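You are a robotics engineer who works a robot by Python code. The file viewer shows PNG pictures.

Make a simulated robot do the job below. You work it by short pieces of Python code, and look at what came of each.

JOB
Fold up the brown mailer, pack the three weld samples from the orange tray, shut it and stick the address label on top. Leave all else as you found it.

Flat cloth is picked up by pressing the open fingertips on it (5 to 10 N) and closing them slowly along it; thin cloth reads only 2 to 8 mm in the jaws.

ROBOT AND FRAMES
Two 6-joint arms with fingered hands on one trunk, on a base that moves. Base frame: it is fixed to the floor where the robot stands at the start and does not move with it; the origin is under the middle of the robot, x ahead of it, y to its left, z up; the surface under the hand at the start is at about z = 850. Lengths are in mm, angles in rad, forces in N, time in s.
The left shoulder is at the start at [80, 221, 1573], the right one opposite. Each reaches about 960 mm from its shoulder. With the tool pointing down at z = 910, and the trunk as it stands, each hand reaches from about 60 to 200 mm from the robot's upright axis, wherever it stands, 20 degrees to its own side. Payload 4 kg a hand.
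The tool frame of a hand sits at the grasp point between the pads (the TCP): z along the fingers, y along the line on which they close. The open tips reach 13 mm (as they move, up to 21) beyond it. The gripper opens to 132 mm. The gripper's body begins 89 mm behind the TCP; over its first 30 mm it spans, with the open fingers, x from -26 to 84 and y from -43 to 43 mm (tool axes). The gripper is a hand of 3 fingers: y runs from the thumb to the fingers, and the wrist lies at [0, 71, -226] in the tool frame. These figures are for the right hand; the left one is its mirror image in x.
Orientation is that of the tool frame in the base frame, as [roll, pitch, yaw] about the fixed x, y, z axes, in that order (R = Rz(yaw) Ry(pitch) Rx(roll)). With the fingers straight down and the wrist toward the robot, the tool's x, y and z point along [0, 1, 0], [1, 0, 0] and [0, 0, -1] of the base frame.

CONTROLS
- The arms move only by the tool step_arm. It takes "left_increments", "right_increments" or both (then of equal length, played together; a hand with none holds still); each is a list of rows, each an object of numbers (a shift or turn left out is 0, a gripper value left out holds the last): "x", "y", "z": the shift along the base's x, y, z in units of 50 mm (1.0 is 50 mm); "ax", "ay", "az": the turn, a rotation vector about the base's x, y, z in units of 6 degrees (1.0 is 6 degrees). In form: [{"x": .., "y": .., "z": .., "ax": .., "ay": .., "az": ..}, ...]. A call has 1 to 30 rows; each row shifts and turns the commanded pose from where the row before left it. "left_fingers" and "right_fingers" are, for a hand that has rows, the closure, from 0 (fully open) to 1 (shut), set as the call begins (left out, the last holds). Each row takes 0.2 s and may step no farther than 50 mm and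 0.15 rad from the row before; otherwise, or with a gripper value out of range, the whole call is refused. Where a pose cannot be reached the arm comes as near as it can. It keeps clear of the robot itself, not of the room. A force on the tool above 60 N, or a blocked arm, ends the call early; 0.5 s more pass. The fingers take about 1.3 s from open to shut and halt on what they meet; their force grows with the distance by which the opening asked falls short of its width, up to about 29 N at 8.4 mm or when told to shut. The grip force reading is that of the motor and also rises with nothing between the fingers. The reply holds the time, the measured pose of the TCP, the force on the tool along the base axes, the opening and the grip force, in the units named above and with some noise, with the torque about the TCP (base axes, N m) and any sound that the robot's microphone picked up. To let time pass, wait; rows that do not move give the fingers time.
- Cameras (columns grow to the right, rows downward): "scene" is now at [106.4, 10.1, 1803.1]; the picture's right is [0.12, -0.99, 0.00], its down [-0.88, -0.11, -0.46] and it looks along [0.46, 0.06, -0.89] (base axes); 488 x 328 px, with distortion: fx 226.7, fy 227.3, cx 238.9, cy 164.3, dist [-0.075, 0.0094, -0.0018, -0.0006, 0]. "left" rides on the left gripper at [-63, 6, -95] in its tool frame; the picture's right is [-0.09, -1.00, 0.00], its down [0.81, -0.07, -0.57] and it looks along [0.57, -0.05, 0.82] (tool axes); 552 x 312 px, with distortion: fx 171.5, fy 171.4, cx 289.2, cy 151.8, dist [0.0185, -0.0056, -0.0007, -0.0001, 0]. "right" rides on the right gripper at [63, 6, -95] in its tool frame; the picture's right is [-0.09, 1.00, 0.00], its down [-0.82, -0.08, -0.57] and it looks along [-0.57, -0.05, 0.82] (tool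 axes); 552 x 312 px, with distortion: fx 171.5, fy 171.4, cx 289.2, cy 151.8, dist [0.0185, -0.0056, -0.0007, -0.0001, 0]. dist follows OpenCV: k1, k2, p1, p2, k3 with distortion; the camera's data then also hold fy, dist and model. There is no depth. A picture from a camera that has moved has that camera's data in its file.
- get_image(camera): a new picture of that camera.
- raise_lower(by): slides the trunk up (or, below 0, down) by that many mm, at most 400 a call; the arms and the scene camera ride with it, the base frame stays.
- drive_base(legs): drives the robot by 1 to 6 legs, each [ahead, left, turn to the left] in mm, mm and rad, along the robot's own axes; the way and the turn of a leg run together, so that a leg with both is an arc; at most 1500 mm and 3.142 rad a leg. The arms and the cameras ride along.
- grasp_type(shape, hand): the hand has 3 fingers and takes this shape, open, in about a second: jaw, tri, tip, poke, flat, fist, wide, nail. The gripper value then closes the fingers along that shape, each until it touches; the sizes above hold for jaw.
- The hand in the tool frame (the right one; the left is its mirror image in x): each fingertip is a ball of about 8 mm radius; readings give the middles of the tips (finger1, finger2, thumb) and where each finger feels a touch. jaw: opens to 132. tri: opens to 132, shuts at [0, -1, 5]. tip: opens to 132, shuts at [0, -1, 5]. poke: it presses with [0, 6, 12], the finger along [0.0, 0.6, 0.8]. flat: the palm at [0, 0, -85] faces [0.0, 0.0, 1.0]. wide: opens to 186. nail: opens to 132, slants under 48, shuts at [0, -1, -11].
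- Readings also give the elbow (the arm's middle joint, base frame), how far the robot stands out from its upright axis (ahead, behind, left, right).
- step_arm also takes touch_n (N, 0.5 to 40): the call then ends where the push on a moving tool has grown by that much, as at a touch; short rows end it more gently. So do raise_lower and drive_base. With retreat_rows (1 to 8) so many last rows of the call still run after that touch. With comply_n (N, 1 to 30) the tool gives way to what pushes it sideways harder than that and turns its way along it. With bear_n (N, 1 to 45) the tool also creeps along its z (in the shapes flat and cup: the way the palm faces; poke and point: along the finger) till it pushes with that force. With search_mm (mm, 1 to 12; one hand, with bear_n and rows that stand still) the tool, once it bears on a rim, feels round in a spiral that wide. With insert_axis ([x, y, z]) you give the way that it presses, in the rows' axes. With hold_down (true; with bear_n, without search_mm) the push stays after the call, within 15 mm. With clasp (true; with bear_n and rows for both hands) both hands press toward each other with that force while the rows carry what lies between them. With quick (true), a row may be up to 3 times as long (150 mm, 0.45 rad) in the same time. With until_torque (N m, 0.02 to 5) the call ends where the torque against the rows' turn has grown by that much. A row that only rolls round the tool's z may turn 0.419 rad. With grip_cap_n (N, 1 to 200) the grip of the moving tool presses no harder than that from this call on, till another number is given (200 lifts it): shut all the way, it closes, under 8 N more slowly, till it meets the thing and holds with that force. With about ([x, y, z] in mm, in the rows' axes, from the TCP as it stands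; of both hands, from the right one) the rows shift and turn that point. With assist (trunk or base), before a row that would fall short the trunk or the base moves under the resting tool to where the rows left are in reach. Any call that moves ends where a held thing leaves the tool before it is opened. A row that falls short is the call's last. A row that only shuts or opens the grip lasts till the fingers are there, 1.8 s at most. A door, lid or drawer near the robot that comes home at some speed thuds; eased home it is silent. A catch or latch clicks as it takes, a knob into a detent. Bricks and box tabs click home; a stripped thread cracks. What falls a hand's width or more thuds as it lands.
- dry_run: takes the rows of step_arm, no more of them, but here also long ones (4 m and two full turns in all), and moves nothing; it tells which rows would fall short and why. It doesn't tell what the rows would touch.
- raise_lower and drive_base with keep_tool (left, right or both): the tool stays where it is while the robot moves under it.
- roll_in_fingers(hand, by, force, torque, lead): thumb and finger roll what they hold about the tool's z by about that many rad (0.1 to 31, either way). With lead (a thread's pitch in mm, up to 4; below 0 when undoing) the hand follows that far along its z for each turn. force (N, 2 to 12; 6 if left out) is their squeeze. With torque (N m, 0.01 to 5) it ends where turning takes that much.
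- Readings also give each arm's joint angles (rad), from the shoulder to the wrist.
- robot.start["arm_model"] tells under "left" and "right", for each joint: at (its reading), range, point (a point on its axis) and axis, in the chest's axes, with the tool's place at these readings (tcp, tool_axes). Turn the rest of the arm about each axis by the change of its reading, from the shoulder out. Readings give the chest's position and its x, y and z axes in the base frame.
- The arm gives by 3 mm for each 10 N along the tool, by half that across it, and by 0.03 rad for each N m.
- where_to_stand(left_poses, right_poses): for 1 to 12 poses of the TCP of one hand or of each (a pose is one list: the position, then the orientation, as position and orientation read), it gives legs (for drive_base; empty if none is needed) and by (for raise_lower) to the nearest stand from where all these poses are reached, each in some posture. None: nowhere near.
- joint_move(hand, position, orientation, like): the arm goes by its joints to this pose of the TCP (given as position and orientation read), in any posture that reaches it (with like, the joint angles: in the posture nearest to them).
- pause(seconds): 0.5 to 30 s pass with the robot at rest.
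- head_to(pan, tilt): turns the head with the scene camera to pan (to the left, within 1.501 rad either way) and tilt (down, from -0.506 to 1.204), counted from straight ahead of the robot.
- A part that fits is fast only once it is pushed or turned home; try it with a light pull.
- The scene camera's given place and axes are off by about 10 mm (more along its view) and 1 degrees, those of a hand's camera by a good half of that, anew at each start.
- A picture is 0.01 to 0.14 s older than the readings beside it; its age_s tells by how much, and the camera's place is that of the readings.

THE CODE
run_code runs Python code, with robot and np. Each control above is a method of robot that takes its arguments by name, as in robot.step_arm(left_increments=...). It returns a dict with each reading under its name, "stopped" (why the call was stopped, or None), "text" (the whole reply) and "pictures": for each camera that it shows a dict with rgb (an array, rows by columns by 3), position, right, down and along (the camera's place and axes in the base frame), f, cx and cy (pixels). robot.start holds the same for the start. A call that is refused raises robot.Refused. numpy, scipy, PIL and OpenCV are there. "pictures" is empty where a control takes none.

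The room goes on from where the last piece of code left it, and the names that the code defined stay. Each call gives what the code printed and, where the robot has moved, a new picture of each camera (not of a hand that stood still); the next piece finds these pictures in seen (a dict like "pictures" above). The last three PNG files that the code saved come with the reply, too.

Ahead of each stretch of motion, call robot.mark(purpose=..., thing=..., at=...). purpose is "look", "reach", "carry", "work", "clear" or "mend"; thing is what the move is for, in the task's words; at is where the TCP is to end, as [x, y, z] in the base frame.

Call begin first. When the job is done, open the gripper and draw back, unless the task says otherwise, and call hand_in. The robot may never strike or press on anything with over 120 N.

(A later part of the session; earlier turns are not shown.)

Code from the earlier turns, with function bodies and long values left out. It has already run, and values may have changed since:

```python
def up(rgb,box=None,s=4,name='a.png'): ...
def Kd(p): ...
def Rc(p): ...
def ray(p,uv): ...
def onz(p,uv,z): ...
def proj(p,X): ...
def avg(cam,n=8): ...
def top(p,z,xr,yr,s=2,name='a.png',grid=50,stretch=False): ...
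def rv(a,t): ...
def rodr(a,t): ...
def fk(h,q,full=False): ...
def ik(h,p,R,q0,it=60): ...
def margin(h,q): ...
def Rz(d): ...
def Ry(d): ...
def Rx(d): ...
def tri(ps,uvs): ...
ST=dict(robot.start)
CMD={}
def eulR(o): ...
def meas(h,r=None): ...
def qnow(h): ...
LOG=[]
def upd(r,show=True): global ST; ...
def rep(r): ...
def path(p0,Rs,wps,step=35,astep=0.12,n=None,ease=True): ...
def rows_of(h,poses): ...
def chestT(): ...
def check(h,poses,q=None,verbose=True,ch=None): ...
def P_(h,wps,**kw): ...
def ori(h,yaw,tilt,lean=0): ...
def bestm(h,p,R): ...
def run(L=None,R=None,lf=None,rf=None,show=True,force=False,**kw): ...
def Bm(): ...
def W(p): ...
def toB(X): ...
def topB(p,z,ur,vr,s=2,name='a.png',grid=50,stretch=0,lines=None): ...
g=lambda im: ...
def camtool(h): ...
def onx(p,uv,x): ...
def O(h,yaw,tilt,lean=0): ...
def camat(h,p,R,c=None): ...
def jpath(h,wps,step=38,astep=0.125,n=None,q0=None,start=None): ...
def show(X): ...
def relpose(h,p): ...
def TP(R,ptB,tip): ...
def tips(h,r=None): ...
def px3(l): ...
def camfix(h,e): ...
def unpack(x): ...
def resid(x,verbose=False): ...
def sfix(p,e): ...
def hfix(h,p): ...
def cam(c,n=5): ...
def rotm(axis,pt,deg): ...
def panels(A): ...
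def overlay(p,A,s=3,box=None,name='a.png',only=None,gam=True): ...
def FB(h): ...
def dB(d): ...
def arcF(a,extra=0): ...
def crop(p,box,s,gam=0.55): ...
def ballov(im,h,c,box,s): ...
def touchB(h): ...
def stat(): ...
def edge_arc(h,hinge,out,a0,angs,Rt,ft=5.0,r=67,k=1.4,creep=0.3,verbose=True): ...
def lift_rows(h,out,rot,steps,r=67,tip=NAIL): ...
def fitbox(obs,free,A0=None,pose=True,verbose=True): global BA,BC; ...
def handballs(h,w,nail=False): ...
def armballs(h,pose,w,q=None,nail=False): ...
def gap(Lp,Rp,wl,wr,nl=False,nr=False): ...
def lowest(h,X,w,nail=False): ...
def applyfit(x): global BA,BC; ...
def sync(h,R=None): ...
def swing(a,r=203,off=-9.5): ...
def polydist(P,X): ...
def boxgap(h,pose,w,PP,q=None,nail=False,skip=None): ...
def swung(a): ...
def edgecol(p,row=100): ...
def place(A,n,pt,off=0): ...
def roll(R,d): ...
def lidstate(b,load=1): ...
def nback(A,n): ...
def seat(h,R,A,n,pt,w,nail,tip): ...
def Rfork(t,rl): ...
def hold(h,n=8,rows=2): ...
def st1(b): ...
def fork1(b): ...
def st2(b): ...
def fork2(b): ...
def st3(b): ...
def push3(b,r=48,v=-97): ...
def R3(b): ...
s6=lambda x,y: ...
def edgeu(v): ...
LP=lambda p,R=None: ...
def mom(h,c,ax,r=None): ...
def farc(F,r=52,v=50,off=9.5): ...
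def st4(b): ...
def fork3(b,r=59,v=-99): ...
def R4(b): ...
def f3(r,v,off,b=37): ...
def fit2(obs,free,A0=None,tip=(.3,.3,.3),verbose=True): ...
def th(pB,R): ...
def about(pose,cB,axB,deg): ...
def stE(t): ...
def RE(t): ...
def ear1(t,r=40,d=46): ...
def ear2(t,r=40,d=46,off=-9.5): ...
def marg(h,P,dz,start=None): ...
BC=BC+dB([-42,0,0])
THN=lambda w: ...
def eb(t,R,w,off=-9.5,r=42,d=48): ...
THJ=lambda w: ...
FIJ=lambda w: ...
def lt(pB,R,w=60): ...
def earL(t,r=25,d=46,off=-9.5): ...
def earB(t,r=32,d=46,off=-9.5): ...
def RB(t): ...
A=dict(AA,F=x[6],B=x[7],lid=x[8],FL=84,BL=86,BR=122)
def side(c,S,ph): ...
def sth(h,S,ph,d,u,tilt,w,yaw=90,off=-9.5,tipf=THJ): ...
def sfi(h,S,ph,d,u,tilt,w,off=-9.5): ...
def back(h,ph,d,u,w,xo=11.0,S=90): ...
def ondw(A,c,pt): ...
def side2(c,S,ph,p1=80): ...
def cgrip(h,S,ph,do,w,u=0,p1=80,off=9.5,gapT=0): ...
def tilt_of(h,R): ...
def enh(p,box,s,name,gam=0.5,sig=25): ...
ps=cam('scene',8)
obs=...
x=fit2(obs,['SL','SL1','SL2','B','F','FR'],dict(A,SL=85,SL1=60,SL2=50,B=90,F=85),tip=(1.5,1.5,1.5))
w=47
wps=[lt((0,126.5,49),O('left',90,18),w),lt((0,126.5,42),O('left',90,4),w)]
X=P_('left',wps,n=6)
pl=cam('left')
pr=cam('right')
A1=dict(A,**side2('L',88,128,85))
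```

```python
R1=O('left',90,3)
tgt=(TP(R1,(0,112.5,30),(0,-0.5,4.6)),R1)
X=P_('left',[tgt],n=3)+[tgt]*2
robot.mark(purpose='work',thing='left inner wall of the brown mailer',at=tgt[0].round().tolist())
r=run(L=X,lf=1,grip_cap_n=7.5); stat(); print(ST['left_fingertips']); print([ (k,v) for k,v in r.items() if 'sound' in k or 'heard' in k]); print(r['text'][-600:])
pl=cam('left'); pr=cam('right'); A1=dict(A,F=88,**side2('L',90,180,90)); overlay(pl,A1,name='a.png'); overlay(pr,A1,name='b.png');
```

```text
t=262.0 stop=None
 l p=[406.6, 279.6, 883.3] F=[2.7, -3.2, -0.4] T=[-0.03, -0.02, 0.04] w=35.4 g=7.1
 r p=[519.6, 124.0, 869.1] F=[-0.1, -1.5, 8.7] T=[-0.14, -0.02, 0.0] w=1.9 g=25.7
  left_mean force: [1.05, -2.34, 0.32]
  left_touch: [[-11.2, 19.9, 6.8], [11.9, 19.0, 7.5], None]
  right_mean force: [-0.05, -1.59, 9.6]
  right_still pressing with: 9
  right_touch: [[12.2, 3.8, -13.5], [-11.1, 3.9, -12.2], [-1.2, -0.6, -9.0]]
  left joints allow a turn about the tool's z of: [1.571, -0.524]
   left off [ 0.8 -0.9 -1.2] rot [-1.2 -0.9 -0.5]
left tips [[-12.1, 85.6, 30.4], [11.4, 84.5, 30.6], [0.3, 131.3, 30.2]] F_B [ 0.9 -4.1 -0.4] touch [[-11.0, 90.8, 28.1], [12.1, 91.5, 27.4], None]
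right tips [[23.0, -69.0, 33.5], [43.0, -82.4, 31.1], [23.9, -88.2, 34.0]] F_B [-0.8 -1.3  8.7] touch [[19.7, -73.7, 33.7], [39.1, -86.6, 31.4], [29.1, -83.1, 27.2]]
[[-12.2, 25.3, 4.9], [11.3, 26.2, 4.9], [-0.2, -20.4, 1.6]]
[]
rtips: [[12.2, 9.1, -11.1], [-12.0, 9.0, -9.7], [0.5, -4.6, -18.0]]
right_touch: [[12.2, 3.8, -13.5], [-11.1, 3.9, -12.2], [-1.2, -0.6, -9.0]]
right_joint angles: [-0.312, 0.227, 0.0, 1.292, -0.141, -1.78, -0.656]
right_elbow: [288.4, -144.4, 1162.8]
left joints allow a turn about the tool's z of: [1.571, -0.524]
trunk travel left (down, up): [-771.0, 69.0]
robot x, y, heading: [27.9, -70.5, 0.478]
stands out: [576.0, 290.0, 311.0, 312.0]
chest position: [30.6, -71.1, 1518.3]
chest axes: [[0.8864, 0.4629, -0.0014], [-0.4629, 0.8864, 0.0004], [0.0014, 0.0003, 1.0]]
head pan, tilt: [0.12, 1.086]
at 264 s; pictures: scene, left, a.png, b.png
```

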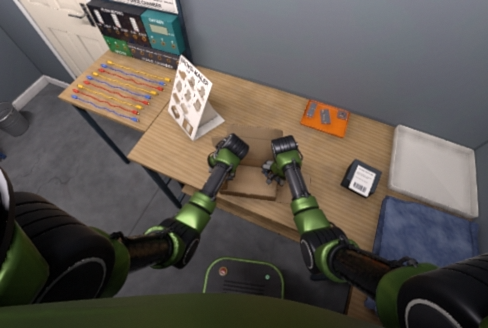

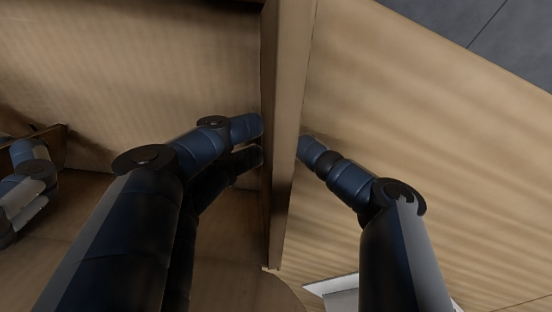

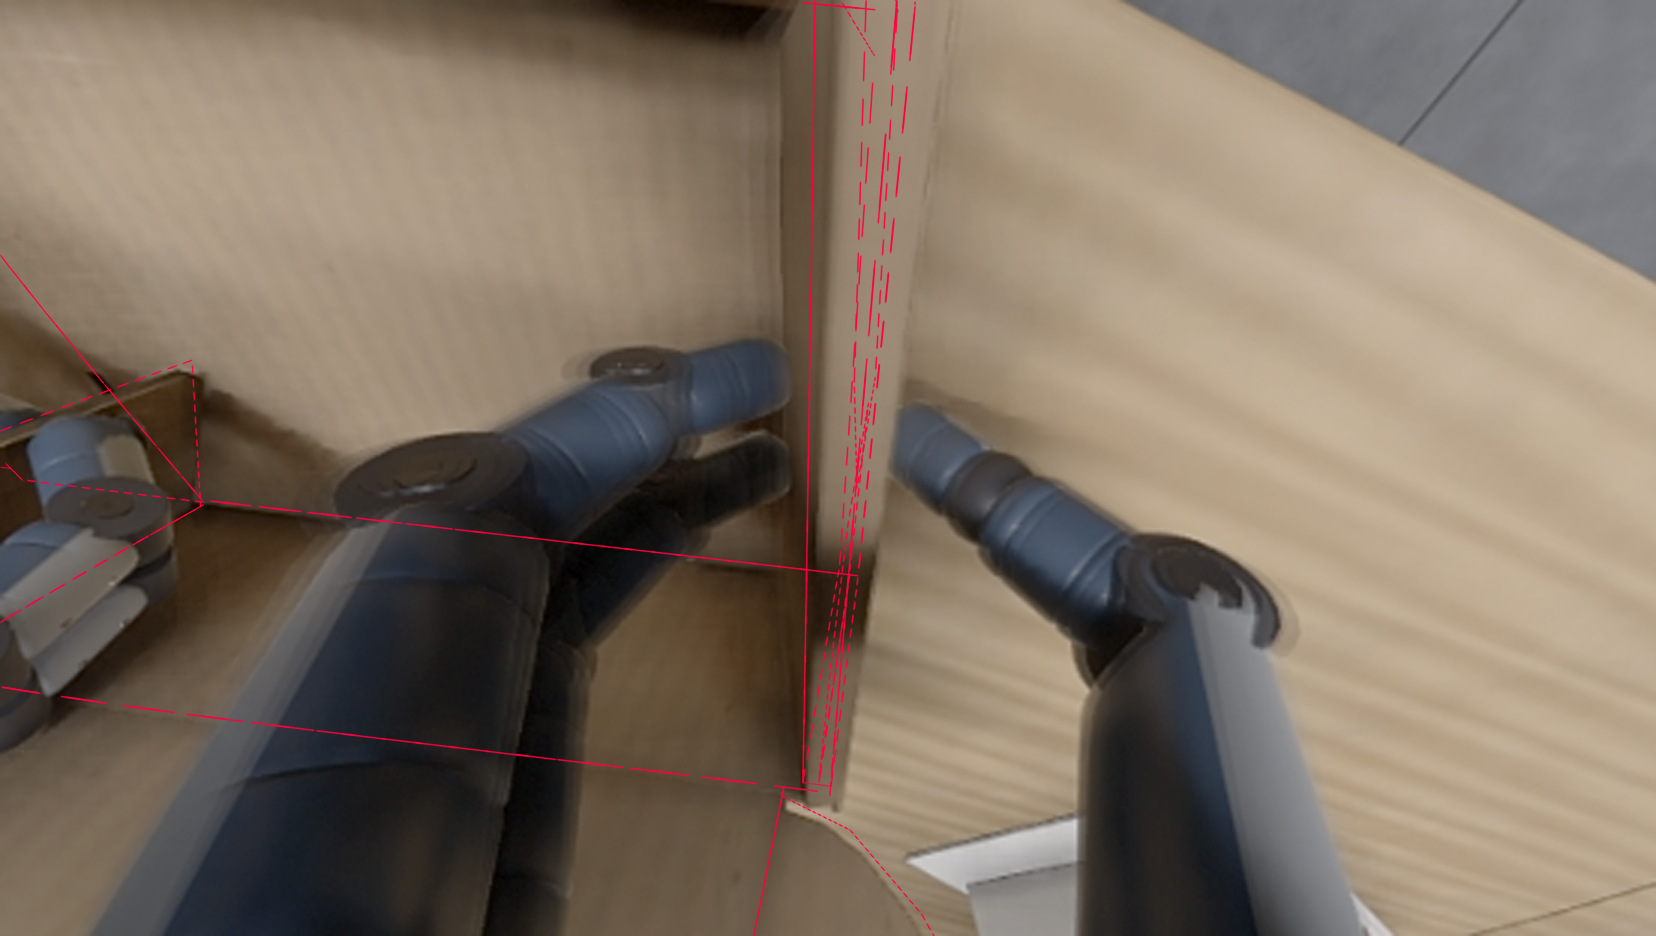

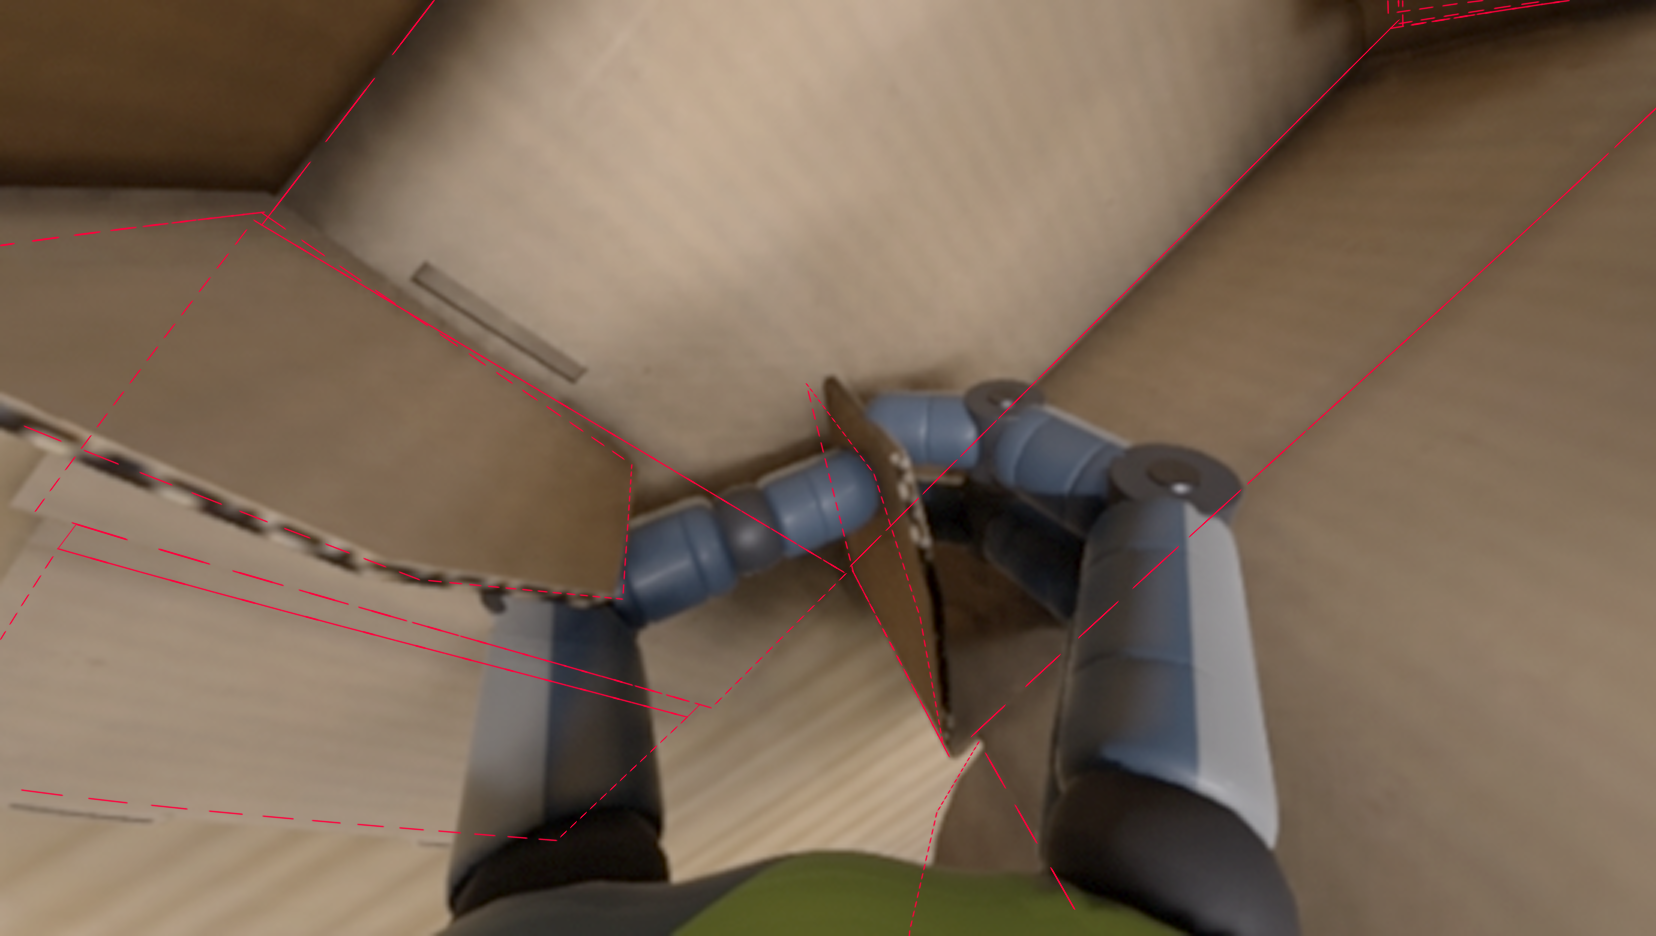

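```python
r=run(L=[CMD['left']]*3,lf=1,grip_cap_n=28); stat(); print(ST['left_fingertips']); print([k for k in r.keys() if k not in LOG[-3]]); print([l for l in r['text'].split('\n') if 'click' in l or 'sound' in l])
pl=cam('left'); pr=cam('right'); overlay(pl,None,name='a.png'); enh(pr,(380,0,552,90),9,'b.png')
```

```text
t=264.8 stop=None
 l p=[405.0, 281.5, 883.9] F=[-3.3, 3.9, 0.2] T=[0.0, -0.01, 0.01] w=16.4 g=28.0
 r p=[520.0, 124.3, 869.4] F=[1.8, -2.7, 8.6] T=[-0.12, 0.01, -0.09] w=2.5 g=25.8
  left_mean force: [-0.36, 1.61, -0.1]
  left_touch: [[-11.2, 5.0, 2.2], [12.6, 6.1, 1.7], [0.3, -3.7, 1.4]]
  right_mean force: [0.0, -2.01, 9.34]
  right_still pressing with: 9
  right_touch: [[12.1, 3.9, -13.5], [-11.2, 3.3, -12.8], [-2.6, -0.9, -8.7]]
  left joints allow a turn about the tool's z of: [1.571, -0.524]
   left off [-0.8  1.  -0.6] rot [-1.1 -0.5 -0.4]
left tips [[-11.7, 101.8, 31.6], [12.3, 102.2, 31.1], [-0.8, 123.0, 33.0]] F_B [-1.2  5.   0.2] touch [[-11.5, 108.4, 32.2], [12.3, 107.2, 32.8], [0.1, 117.1, 32.3]]
right tips [[23.6, -68.8, 33.8], [41.9, -83.5, 32.5], [24.3, -88.1, 34.3]] F_B [ 0.4 -3.2  8.6] touch [[20.3, -73.6, 34.0], [39.2, -87.2, 32.0], [30.6, -84.0, 27.0]]
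[[-11.4, 11.6, 3.3], [12.6, 11.0, 3.7], [-0.6, -9.5, 0.3]]
['left_mean force', 'right_mean force', 'pictures']
[]
at 265 s; pictures: scene, left, a.png, b.png
```

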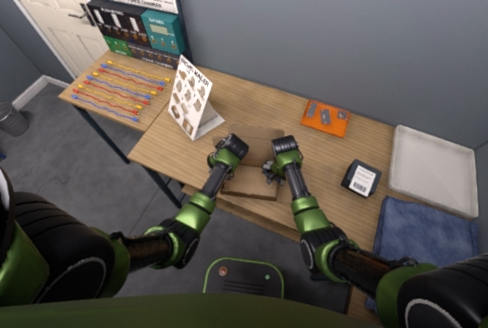

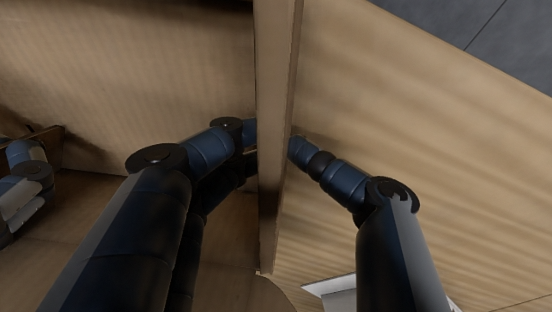

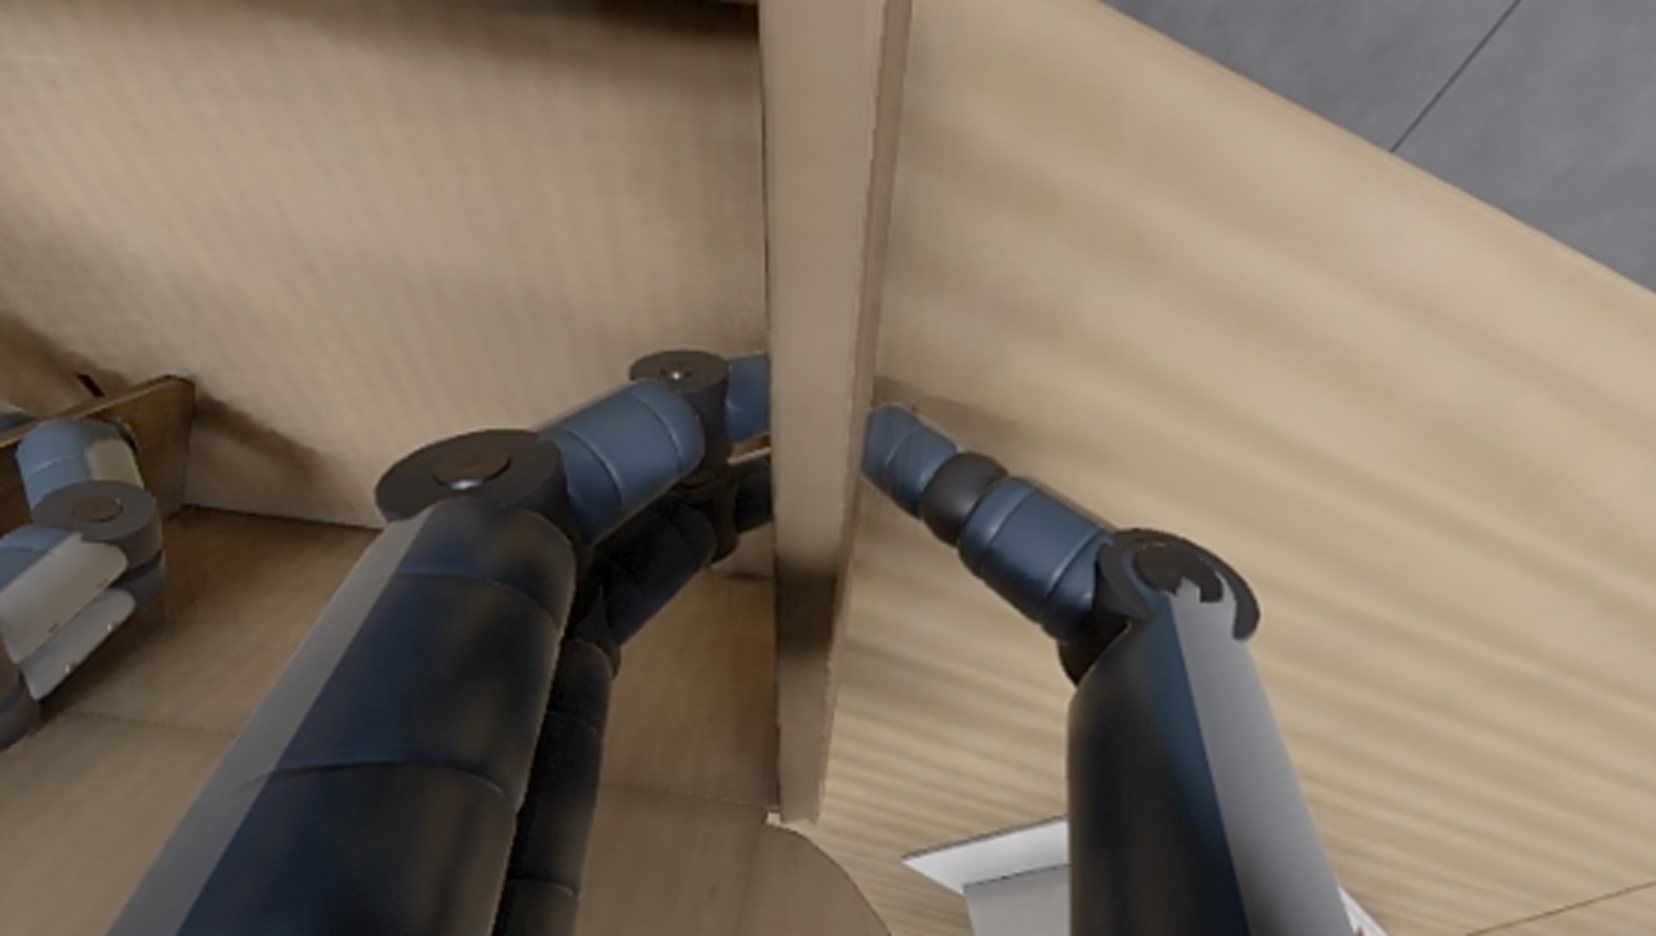

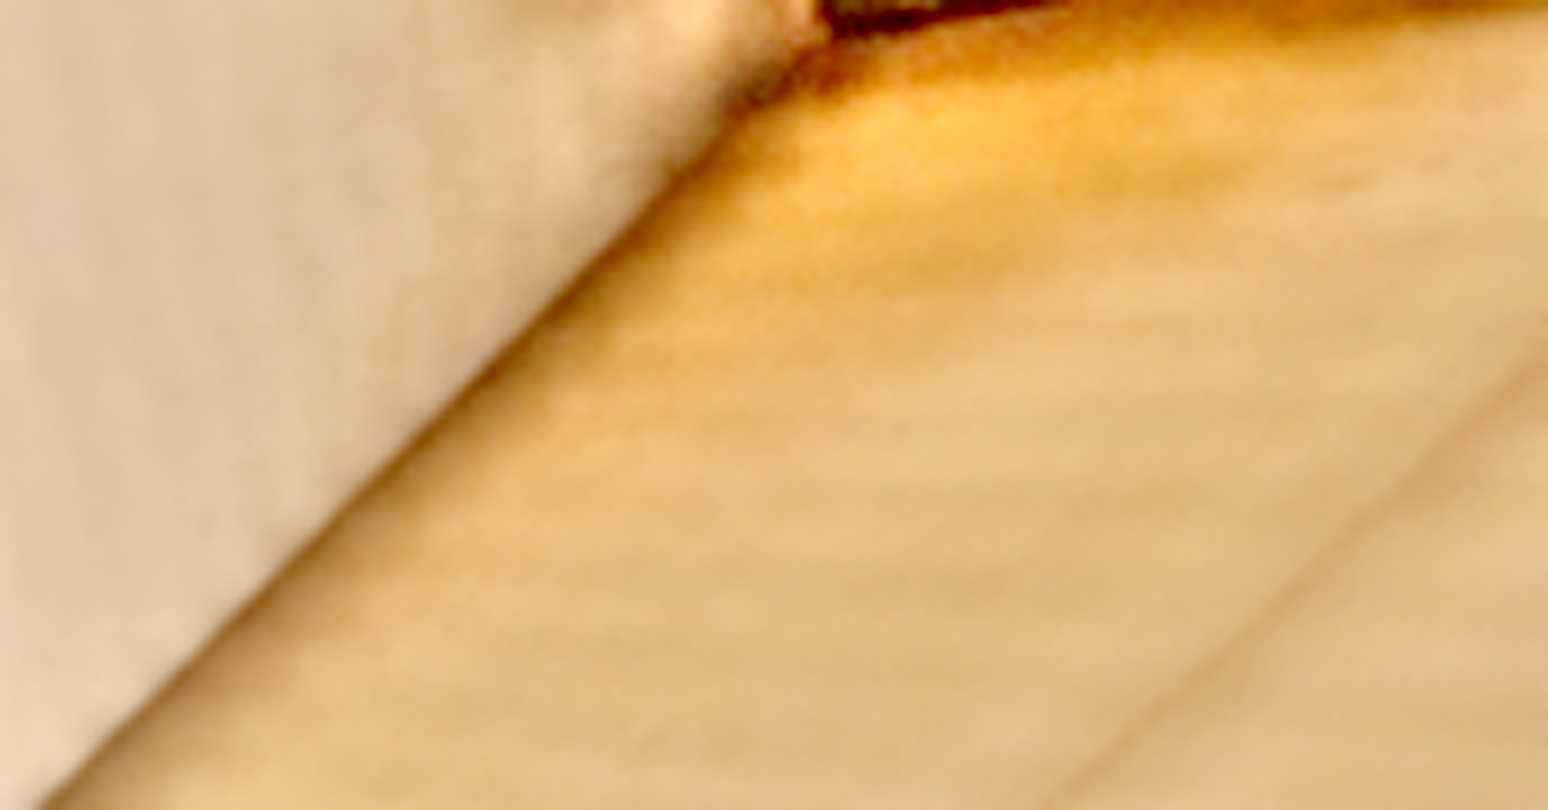

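```python
print(toB(pl['position']))
for nm,uv in [('inner top',(760,5)),('inner mid',(772,400)),('inner end',(782,820)),('c1 top',(885,5)),('c1 mid',(862,400)),('c1 end',(818,820)),('outer top',(913,5)),('outer mid',(876,400)),('outer end',(828,760)),('ledge',(767,818)),('base',(370,527)),('base2',(730,572))]:
    print(nm,[toB(onz(pl,px3(uv),BC[2]+z)).round(1).tolist() for z in ((68,73) if 'base' not in nm else (2,))])
enh(pl,(235,200,305,290),16,'a.png'); enh(pl,(235,0,325,80),14,'b.png')
ps=cam('scene',8); overlay(ps,dict(A,F=88,**side2('L',90,180,90)),s=8,box=(170,115,310,220),name='c.png');
```

```text
[-61.1 119.5 121.7]
inner top [[[-66.0, 106.3, 68.0]], [[-65.5, 107.5, 73.0]]]
inner mid [[[-30.3, 106.2, 68.0]], [[-33.2, 107.4, 73.0]]]
inner end [[[90.9, 105.8, 68.0]], [[76.7, 107.1, 73.0]]]
c1 top [[[-66.7, 116.2, 68.0]], [[-66.2, 116.5, 73.0]]]
c1 mid [[[-31.6, 117.0, 68.0]], [[-34.4, 117.2, 73.0]]]
c1 end [[[88.3, 114.9, 68.0]], [[74.3, 115.3, 73.0]]]
outer top [[[-66.9, 118.4, 68.0]], [[-66.4, 118.5, 73.0]]]
outer mid [[[-31.8, 118.6, 68.0]], [[-34.6, 118.7, 73.0]]]
outer end [[[57.0, 116.2, 68.0]], [[46.0, 116.5, 73.0]]]
ledge [[[90.8, 102.0, 68.0]], [[76.7, 103.6, 73.0]]]
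base [[[75.0, -50.8, 2.0]]]
base2 [[[77.2, 73.4, 2.0]]]
at 265 s; pictures: a.png, b.png, c.png
```

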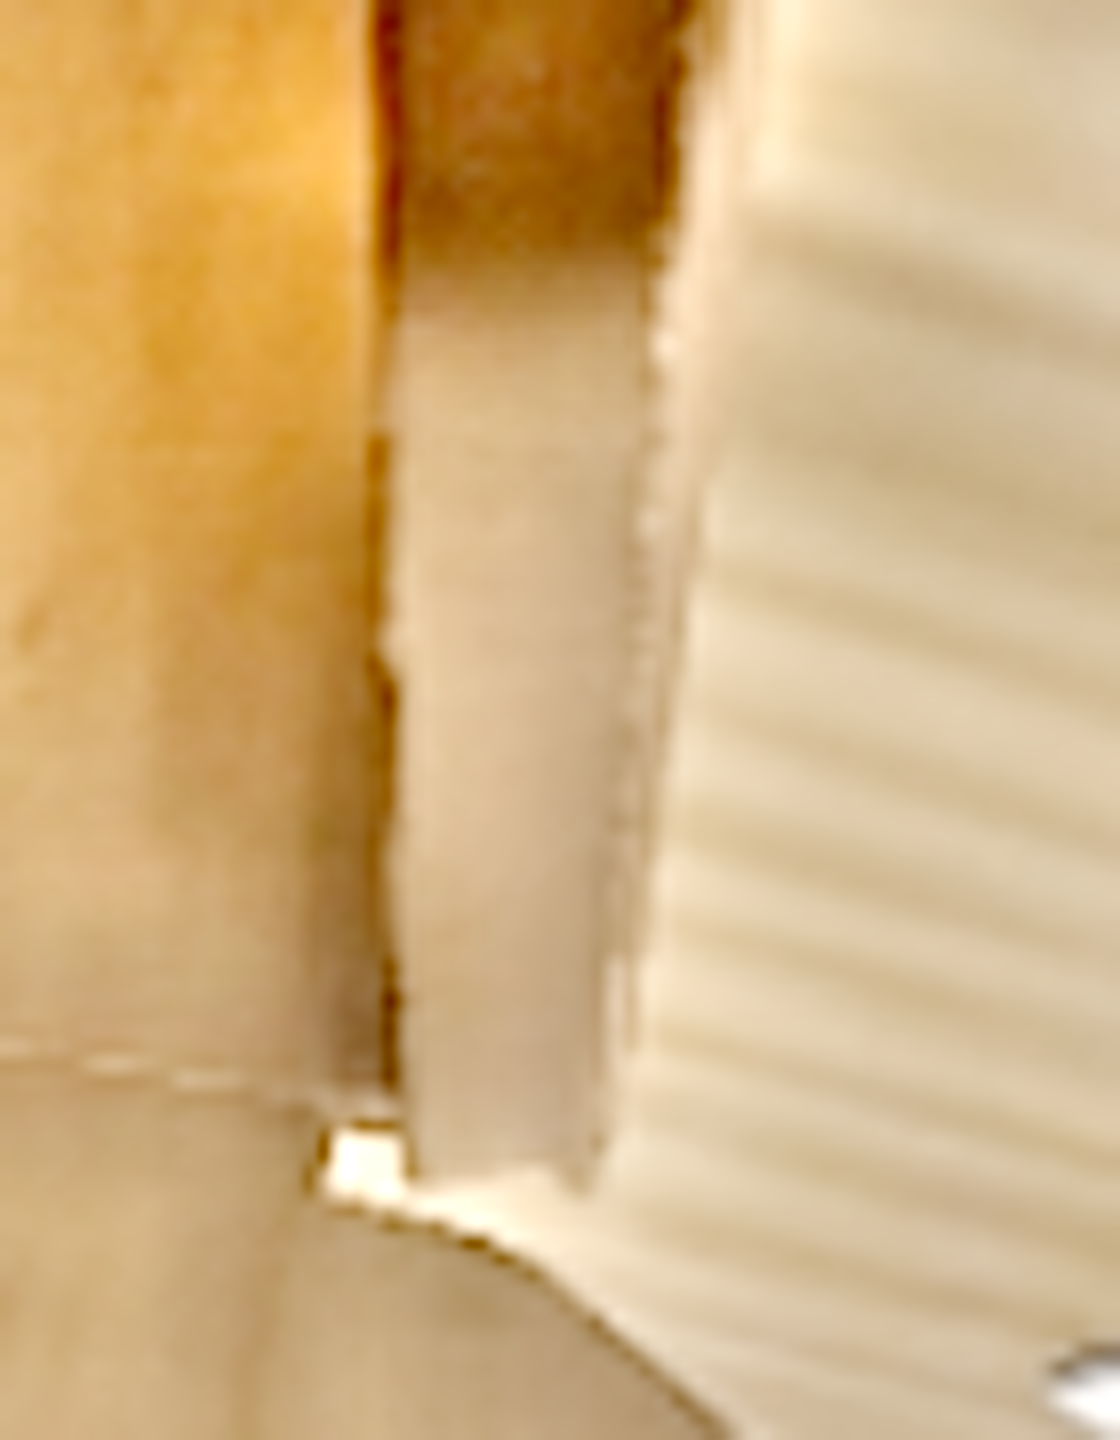

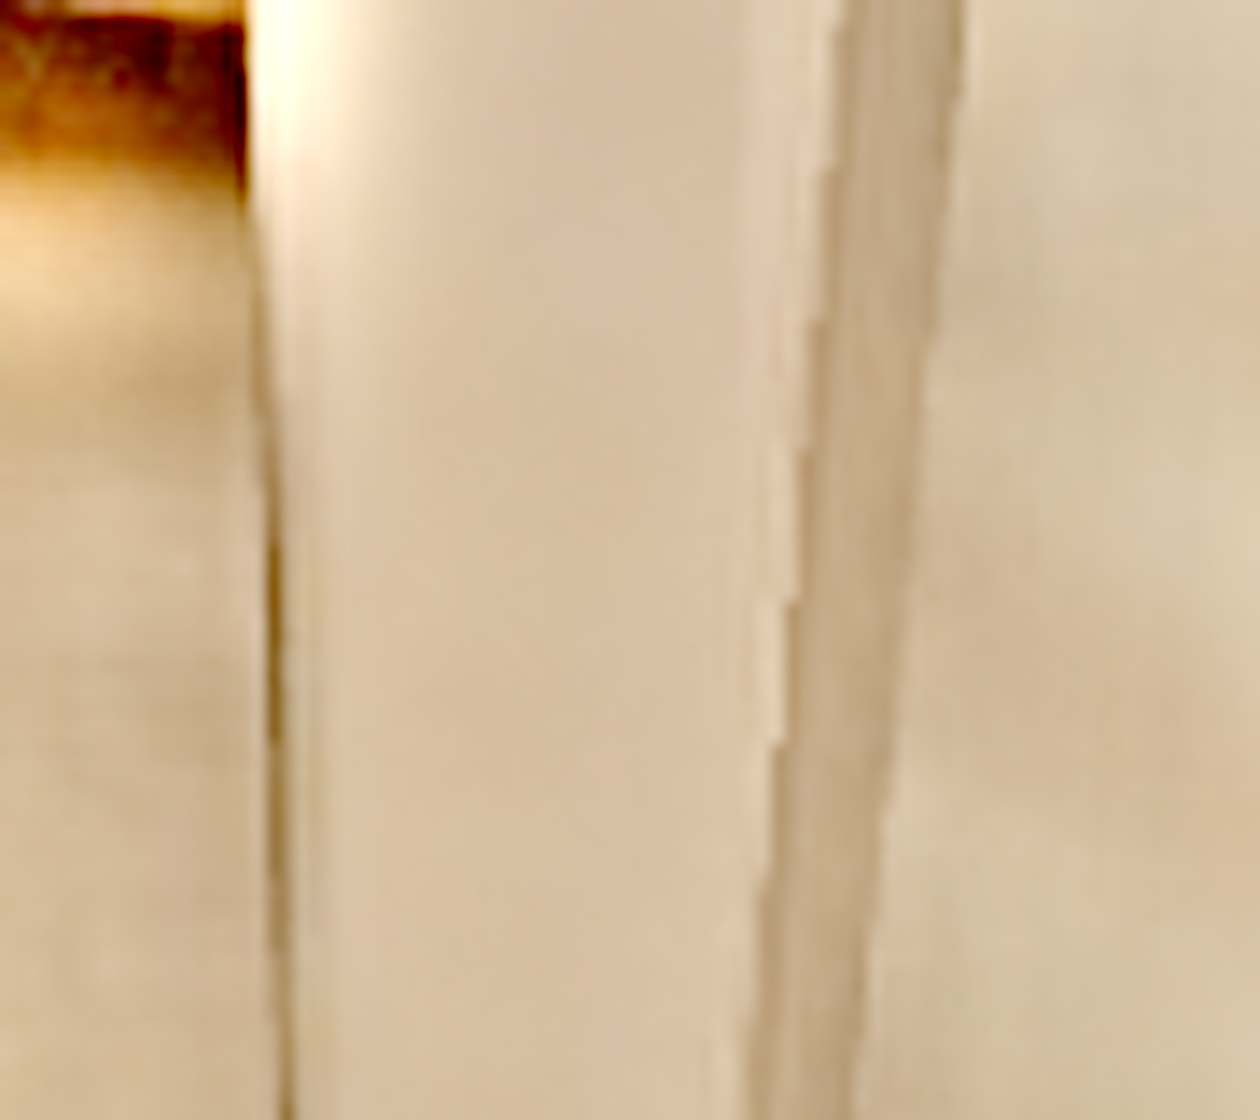

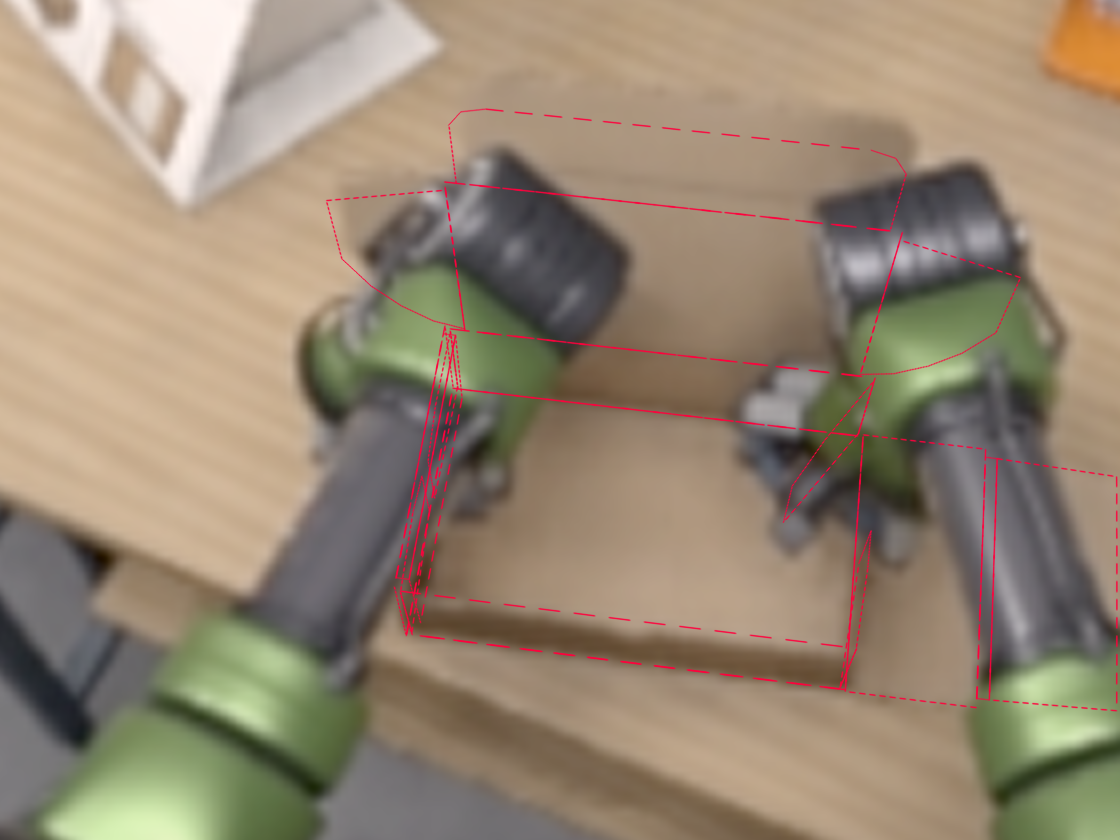

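```python
p0,R0_=CMD['left']
X=P_('left',[(p0+dB([0,0.5,-14]),R0_)],n=5)
robot.mark(purpose='work',thing='left inner wall of the brown mailer',at=(p0+dB([0,0,-4])).round().tolist())
r=run(L=X,touch_n=24); stat(); print(ST['left_fingertips']); print([l for l in r['text'].split('\n') if 'click' in l or 'sound' in l])
pl=cam('left'); overlay(pl,None,name='a.png'); enh(pl,(235,200,305,290),16,'b.png')
```

```text
t=266.8 stop=stopped in row 5 (left hand): the force on the tool changed by as much as was asked; the commanded pose now lies on the row's line, as far along as the tool got
 l p=[403.3, 280.7, 880.6] F=[-3.0, -0.6, 3.0] T=[-0.02, -0.04, -0.03] w=15.2 g=27.9
 r p=[519.8, 124.0, 868.9] F=[1.6, -1.5, 9.9] T=[-0.13, 0.06, 0.01] w=2.1 g=26.5
  left_touch: [[-12.2, 6.4, 2.8], [11.8, 5.4, 1.9], [0.0, -3.0, 1.0]]
  right_still pressing with: 9
  right_touch: [[11.5, 3.8, -13.4], [-10.8, 4.2, -13.5], [-2.4, -0.7, -9.3]]
  left joints allow a turn about the tool's z of: [1.571, -0.524]
  stopped in row 5 (left hand): the force on the tool changed by as much as was asked; the commanded pose now lies on the row's line, as far along as the tool got
   left off [-2.3 -0.2 10.1] rot [-1.2 -0.6 -0.5]
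left tips [[-13.6, 101.8, 28.3], [9.6, 101.0, 28.1], [-2.6, 123.0, 29.7]] F_B [-2.9  0.8  3. ] touch [[-14.4, 107.1, 28.4], [9.6, 107.9, 29.2], [-2.1, 116.5, 29.5]]
right tips [[23.2, -69.0, 33.3], [43.1, -82.5, 31.7], [24.0, -88.3, 33.8]] F_B [ 0.7 -2.1  9.9] touch [[20.5, -74.2, 33.3], [38.9, -86.7, 32.6], [30.2, -84.1, 27.2]]
[[-11.4, 11.6, 3.3], [11.8, 12.2, 3.5], [-0.6, -9.5, 0.3]]
[]
at 267 s; pictures: scene, a.png, b.png
```

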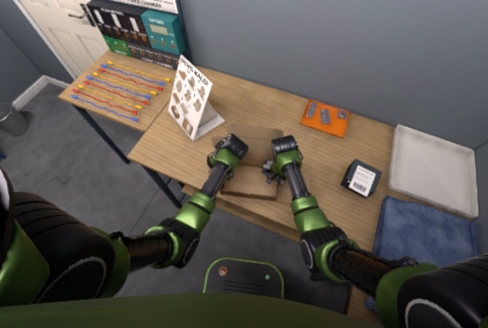

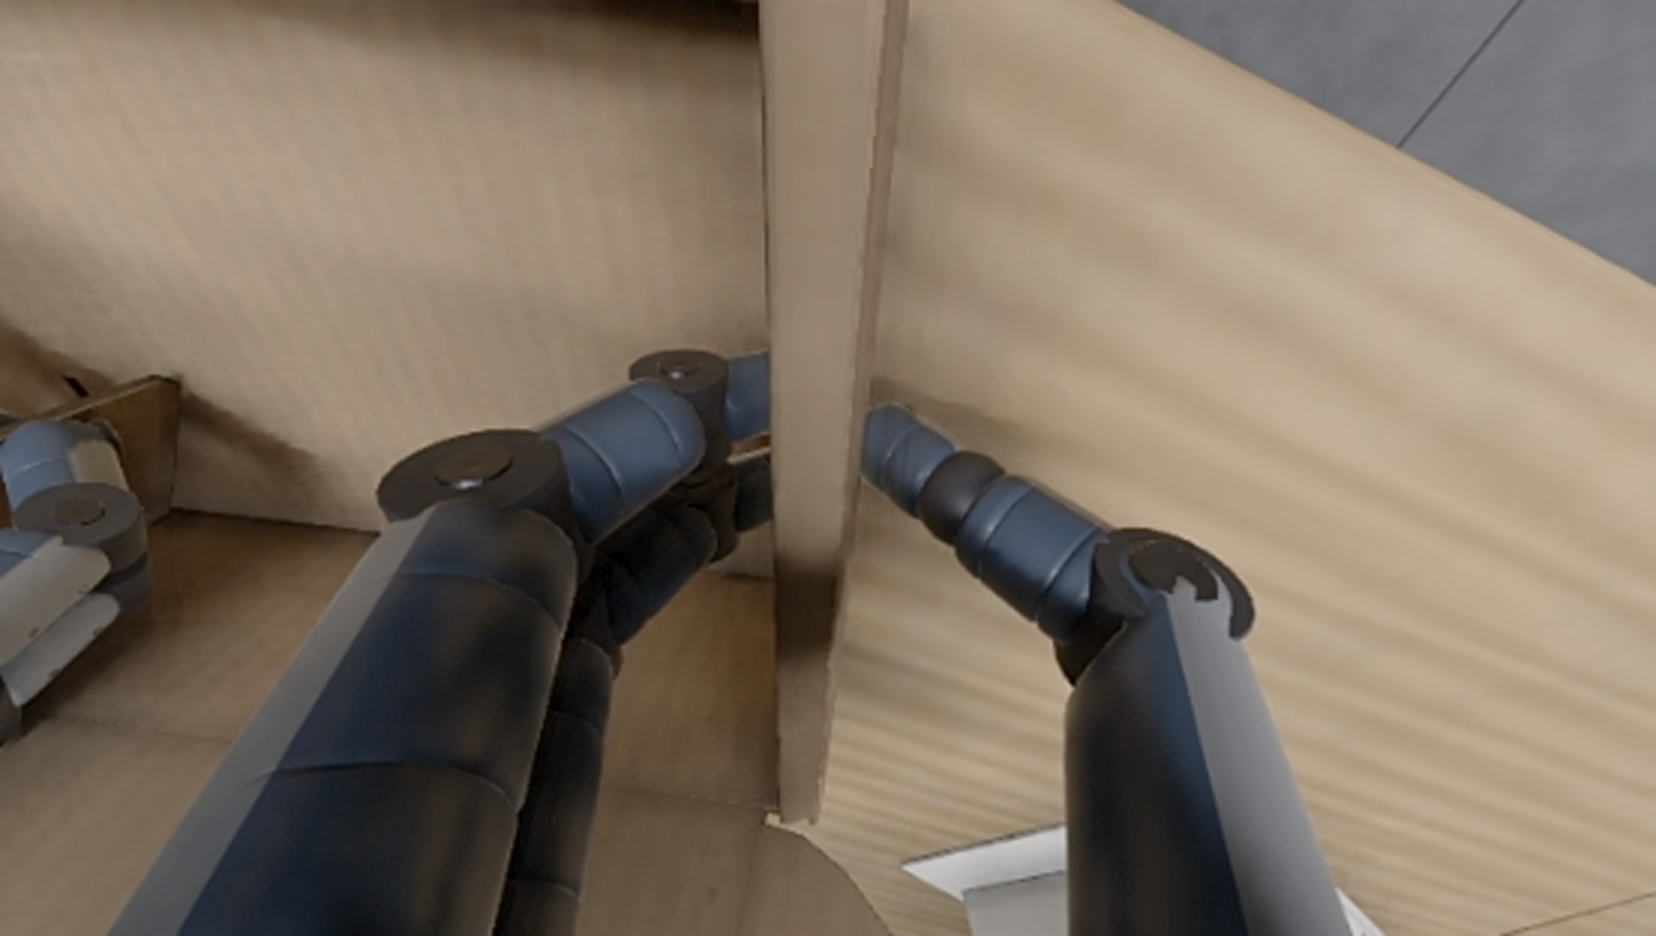

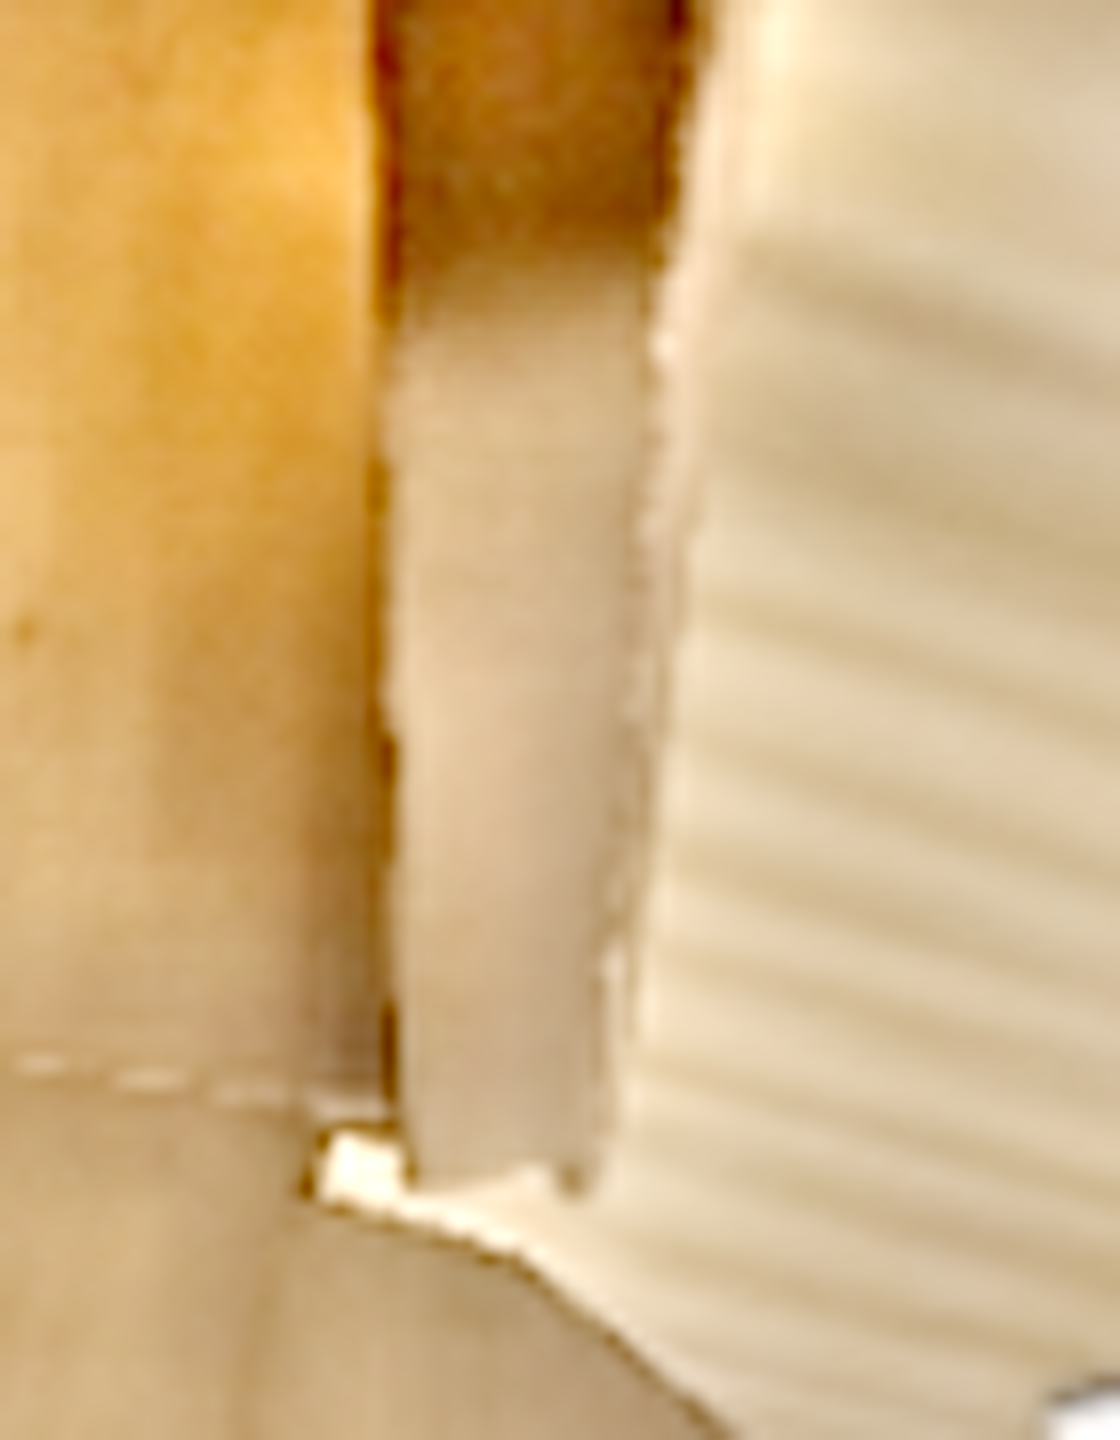

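```python
g_=robot.get_image(camera='left'); print(g_['text'][:1500], list(g_.keys()))
print(toB(pl['position']))
def px16(u,v): return ((235+(u+.5)/16-.5+.5)*3-.5,(200+(v+.5)/16-.5+.5)*3-.5)
for nm,uv in [('inner end',px16(412,1185)),('spine outer end',px16(550,1168)),('outer wall end',px16(575,1195)),('lid crease',px16(150,1080)),('ledge',px16(322,1135))]:
    print(nm,[toB(onz(pl,px3(uv),BC[2]+z)).round(1).tolist() for z in (66,68,70,72,74)])
for nm,uv in [('base',(370,532)),('base2',(730,575)),('slot',(70,378))]: print(nm,toB(onz(pl,px3(uv),BC[2]+2)))
print([ (l['clock'],k,l[k]) for l in LOG for k in l if any(s in k for s in('sound','heard','micro','click'))])
```

```text
taken ['stopped', 'text', 'taken', 'pictures']
[-63.  120.8 119.3]
inner end [[[88.8, 107.2, 66.0]], [[83.1, 107.7, 68.0]], [[77.4, 108.2, 70.0]], [[71.7, 108.7, 72.0]], [[66.0, 109.2, 74.0]]]
spine outer end [[[85.0, 113.7, 66.0]], [[79.4, 114.0, 68.0]], [[73.9, 114.2, 70.0]], [[68.3, 114.5, 72.0]], [[62.8, 114.8, 74.0]]]
outer wall end [[[87.6, 114.9, 66.0]], [[82.0, 115.2, 68.0]], [[76.3, 115.4, 70.0]], [[70.7, 115.6, 72.0]], [[65.0, 115.8, 74.0]]]
lid crease [[[80.9, 95.2, 66.0]], [[75.5, 96.2, 68.0]], [[70.1, 97.1, 70.0]], [[64.7, 98.1, 72.0]], [[59.3, 99.0, 74.0]]]
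ledge [[[84.5, 103.0, 66.0]], [[79.0, 103.7, 68.0]], [[73.4, 104.4, 70.0]], [[67.9, 105.0, 72.0]], [[62.4, 105.7, 74.0]]]
base [[ 73.5 -48.    2. ]]
base2 [[74.1 75.4  2. ]]
slot [[  23.4 -112.5    2. ]]
[]
at 267 s; pictures: none, as the robot has not moved
```

```python
p0,R0_=CMD['left']; print(toB(p0))
X=P_('left',[(p0+dB([2,0,-4]),R0_)],n=2); X+= [X[-1]]*2
r=run(L=X,grip_cap_n=8); stat(); print(ST['left_fingertips']); print(r['text'])
pl=cam('left'); overlay(pl,None,name='a.png'); enh(pl,(235,200,305,290),16,'b.png')
```

```text
[ -2.1 113.6  30.7]
t=268.0 stop=None
 l p=[407.0, 281.2, 877.6] F=[-2.9, 0.6, 4.7] T=[0.01, 0.0, 0.02] w=15.2 g=8.3
 r p=[519.8, 124.1, 868.9] F=[1.8, -1.8, 9.8] T=[-0.13, 0.02, -0.04] w=2.1 g=26.5
  left_mean force: [-4.51, -0.23, 8.06]
  left_touch: [[-11.9, 5.9, 2.9], [12.3, 5.8, 2.3], [-0.2, -3.5, 1.9]]
  right_mean force: [1.89, -1.39, 9.52]
  right_still pressing with: 9
  right_touch: [[11.6, 3.8, -12.7], [-11.5, 4.0, -12.7], [-2.2, -0.7, -9.3]]
  left joints allow a turn about the tool's z of: [1.571, -0.524]
   left off [ 1.9 -0.4  1. ] rot [ 0.1 -0.1  0. ]
left tips [[-10.4, 100.6, 24.6], [13.1, 99.8, 25.2], [1.3, 121.9, 25.7]] F_B [-2.3  1.9  4.7] touch [[-10.5, 106.3, 25.2], [13.7, 106.3, 25.9], [1.2, 115.7, 25.5]]
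right tips [[23.3, -68.9, 33.3], [43.1, -82.4, 31.8], [24.0, -88.2, 33.8]] F_B [ 0.8 -2.4  9.8] touch [[20.6, -73.8, 32.7], [39.5, -86.9, 31.7], [30.0, -83.9, 27.2]]
[[-11.7, 11.6, 3.9], [11.8, 12.2, 3.5], [-0.2, -9.7, 1.3]]
clock: 268.0
left_position: [407.0, 281.2, 877.6]
left_orientation: [3.067, -0.003, 0.464]
left_contact_force: [-2.9, 0.6, 4.7]
left_mean force: [-4.51, -0.23, 8.06]
left_ft_torque: [0.01, 0.0, 0.02]
left_gripper_width: 15.2
left_grasp_force: 8.3
left_shape: jaw
left_fingertips: [[-11.7, 11.6, 3.9], [11.8, 12.2, 3.5], [-0.2, -9.7, 1.3]]
left_touch: [[-11.9, 5.9, 2.9], [12.3, 5.8, 2.3], [-0.2, -3.5, 1.9]]
left_joint angles: [-0.314, 0.157, 0.0, 1.391, -0.6, -1.723, -1.311]
left_elbow: [91.1, 174.6, 1152.7]
right_position: [519.8, 124.1, 868.9]
right_orientation: [2.738, -0.044, 2.999]
right_contact_force: [1.8, -1.8, 9.8]
right_mean force: [1.89, -1.39, 9.52]
right_still pressing with: 9
right_ft_torque: [-0.13, 0.02, -0.04]
right_gripper_width: 2.1
right_grasp_force: 26.5
right_shape: nail
right_fingertips: [[12.2, 9.1, -11.1], [-11.8, 9.3, -10.5], [0.5, -4.6, -18.0]]
right_touch: [[11.6, 3.8, -12.7], [-11.5, 4.0, -12.7], [-2.2, -0.7, -9.3]]
right_joint angles: [-0.312, 0.229, 0.0, 1.288, -0.141, -1.778, -0.654]
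right_elbow: [284.9, -140.0, 1161.9]
left joints allow a turn about the tool's z of: [1.571, -0.524]
trunk travel left (down, up): [-771.0, 69.0]
robot x, y, heading: [27.9, -70.5, 0.478]
stands out: [576.0, 290.0, 311.0, 311.0]
chest position: [30.0, -71.2, 1517.8]
chest axes: [[0.8864, 0.4629, -0.0008], [-0.4629, 0.8864, 0.0], [0.0007, 0.0003, 1.0]]
head pan, tilt: [0.12, 1.086]
at 268 s; pictures: scene, left, a.png, b.png
```

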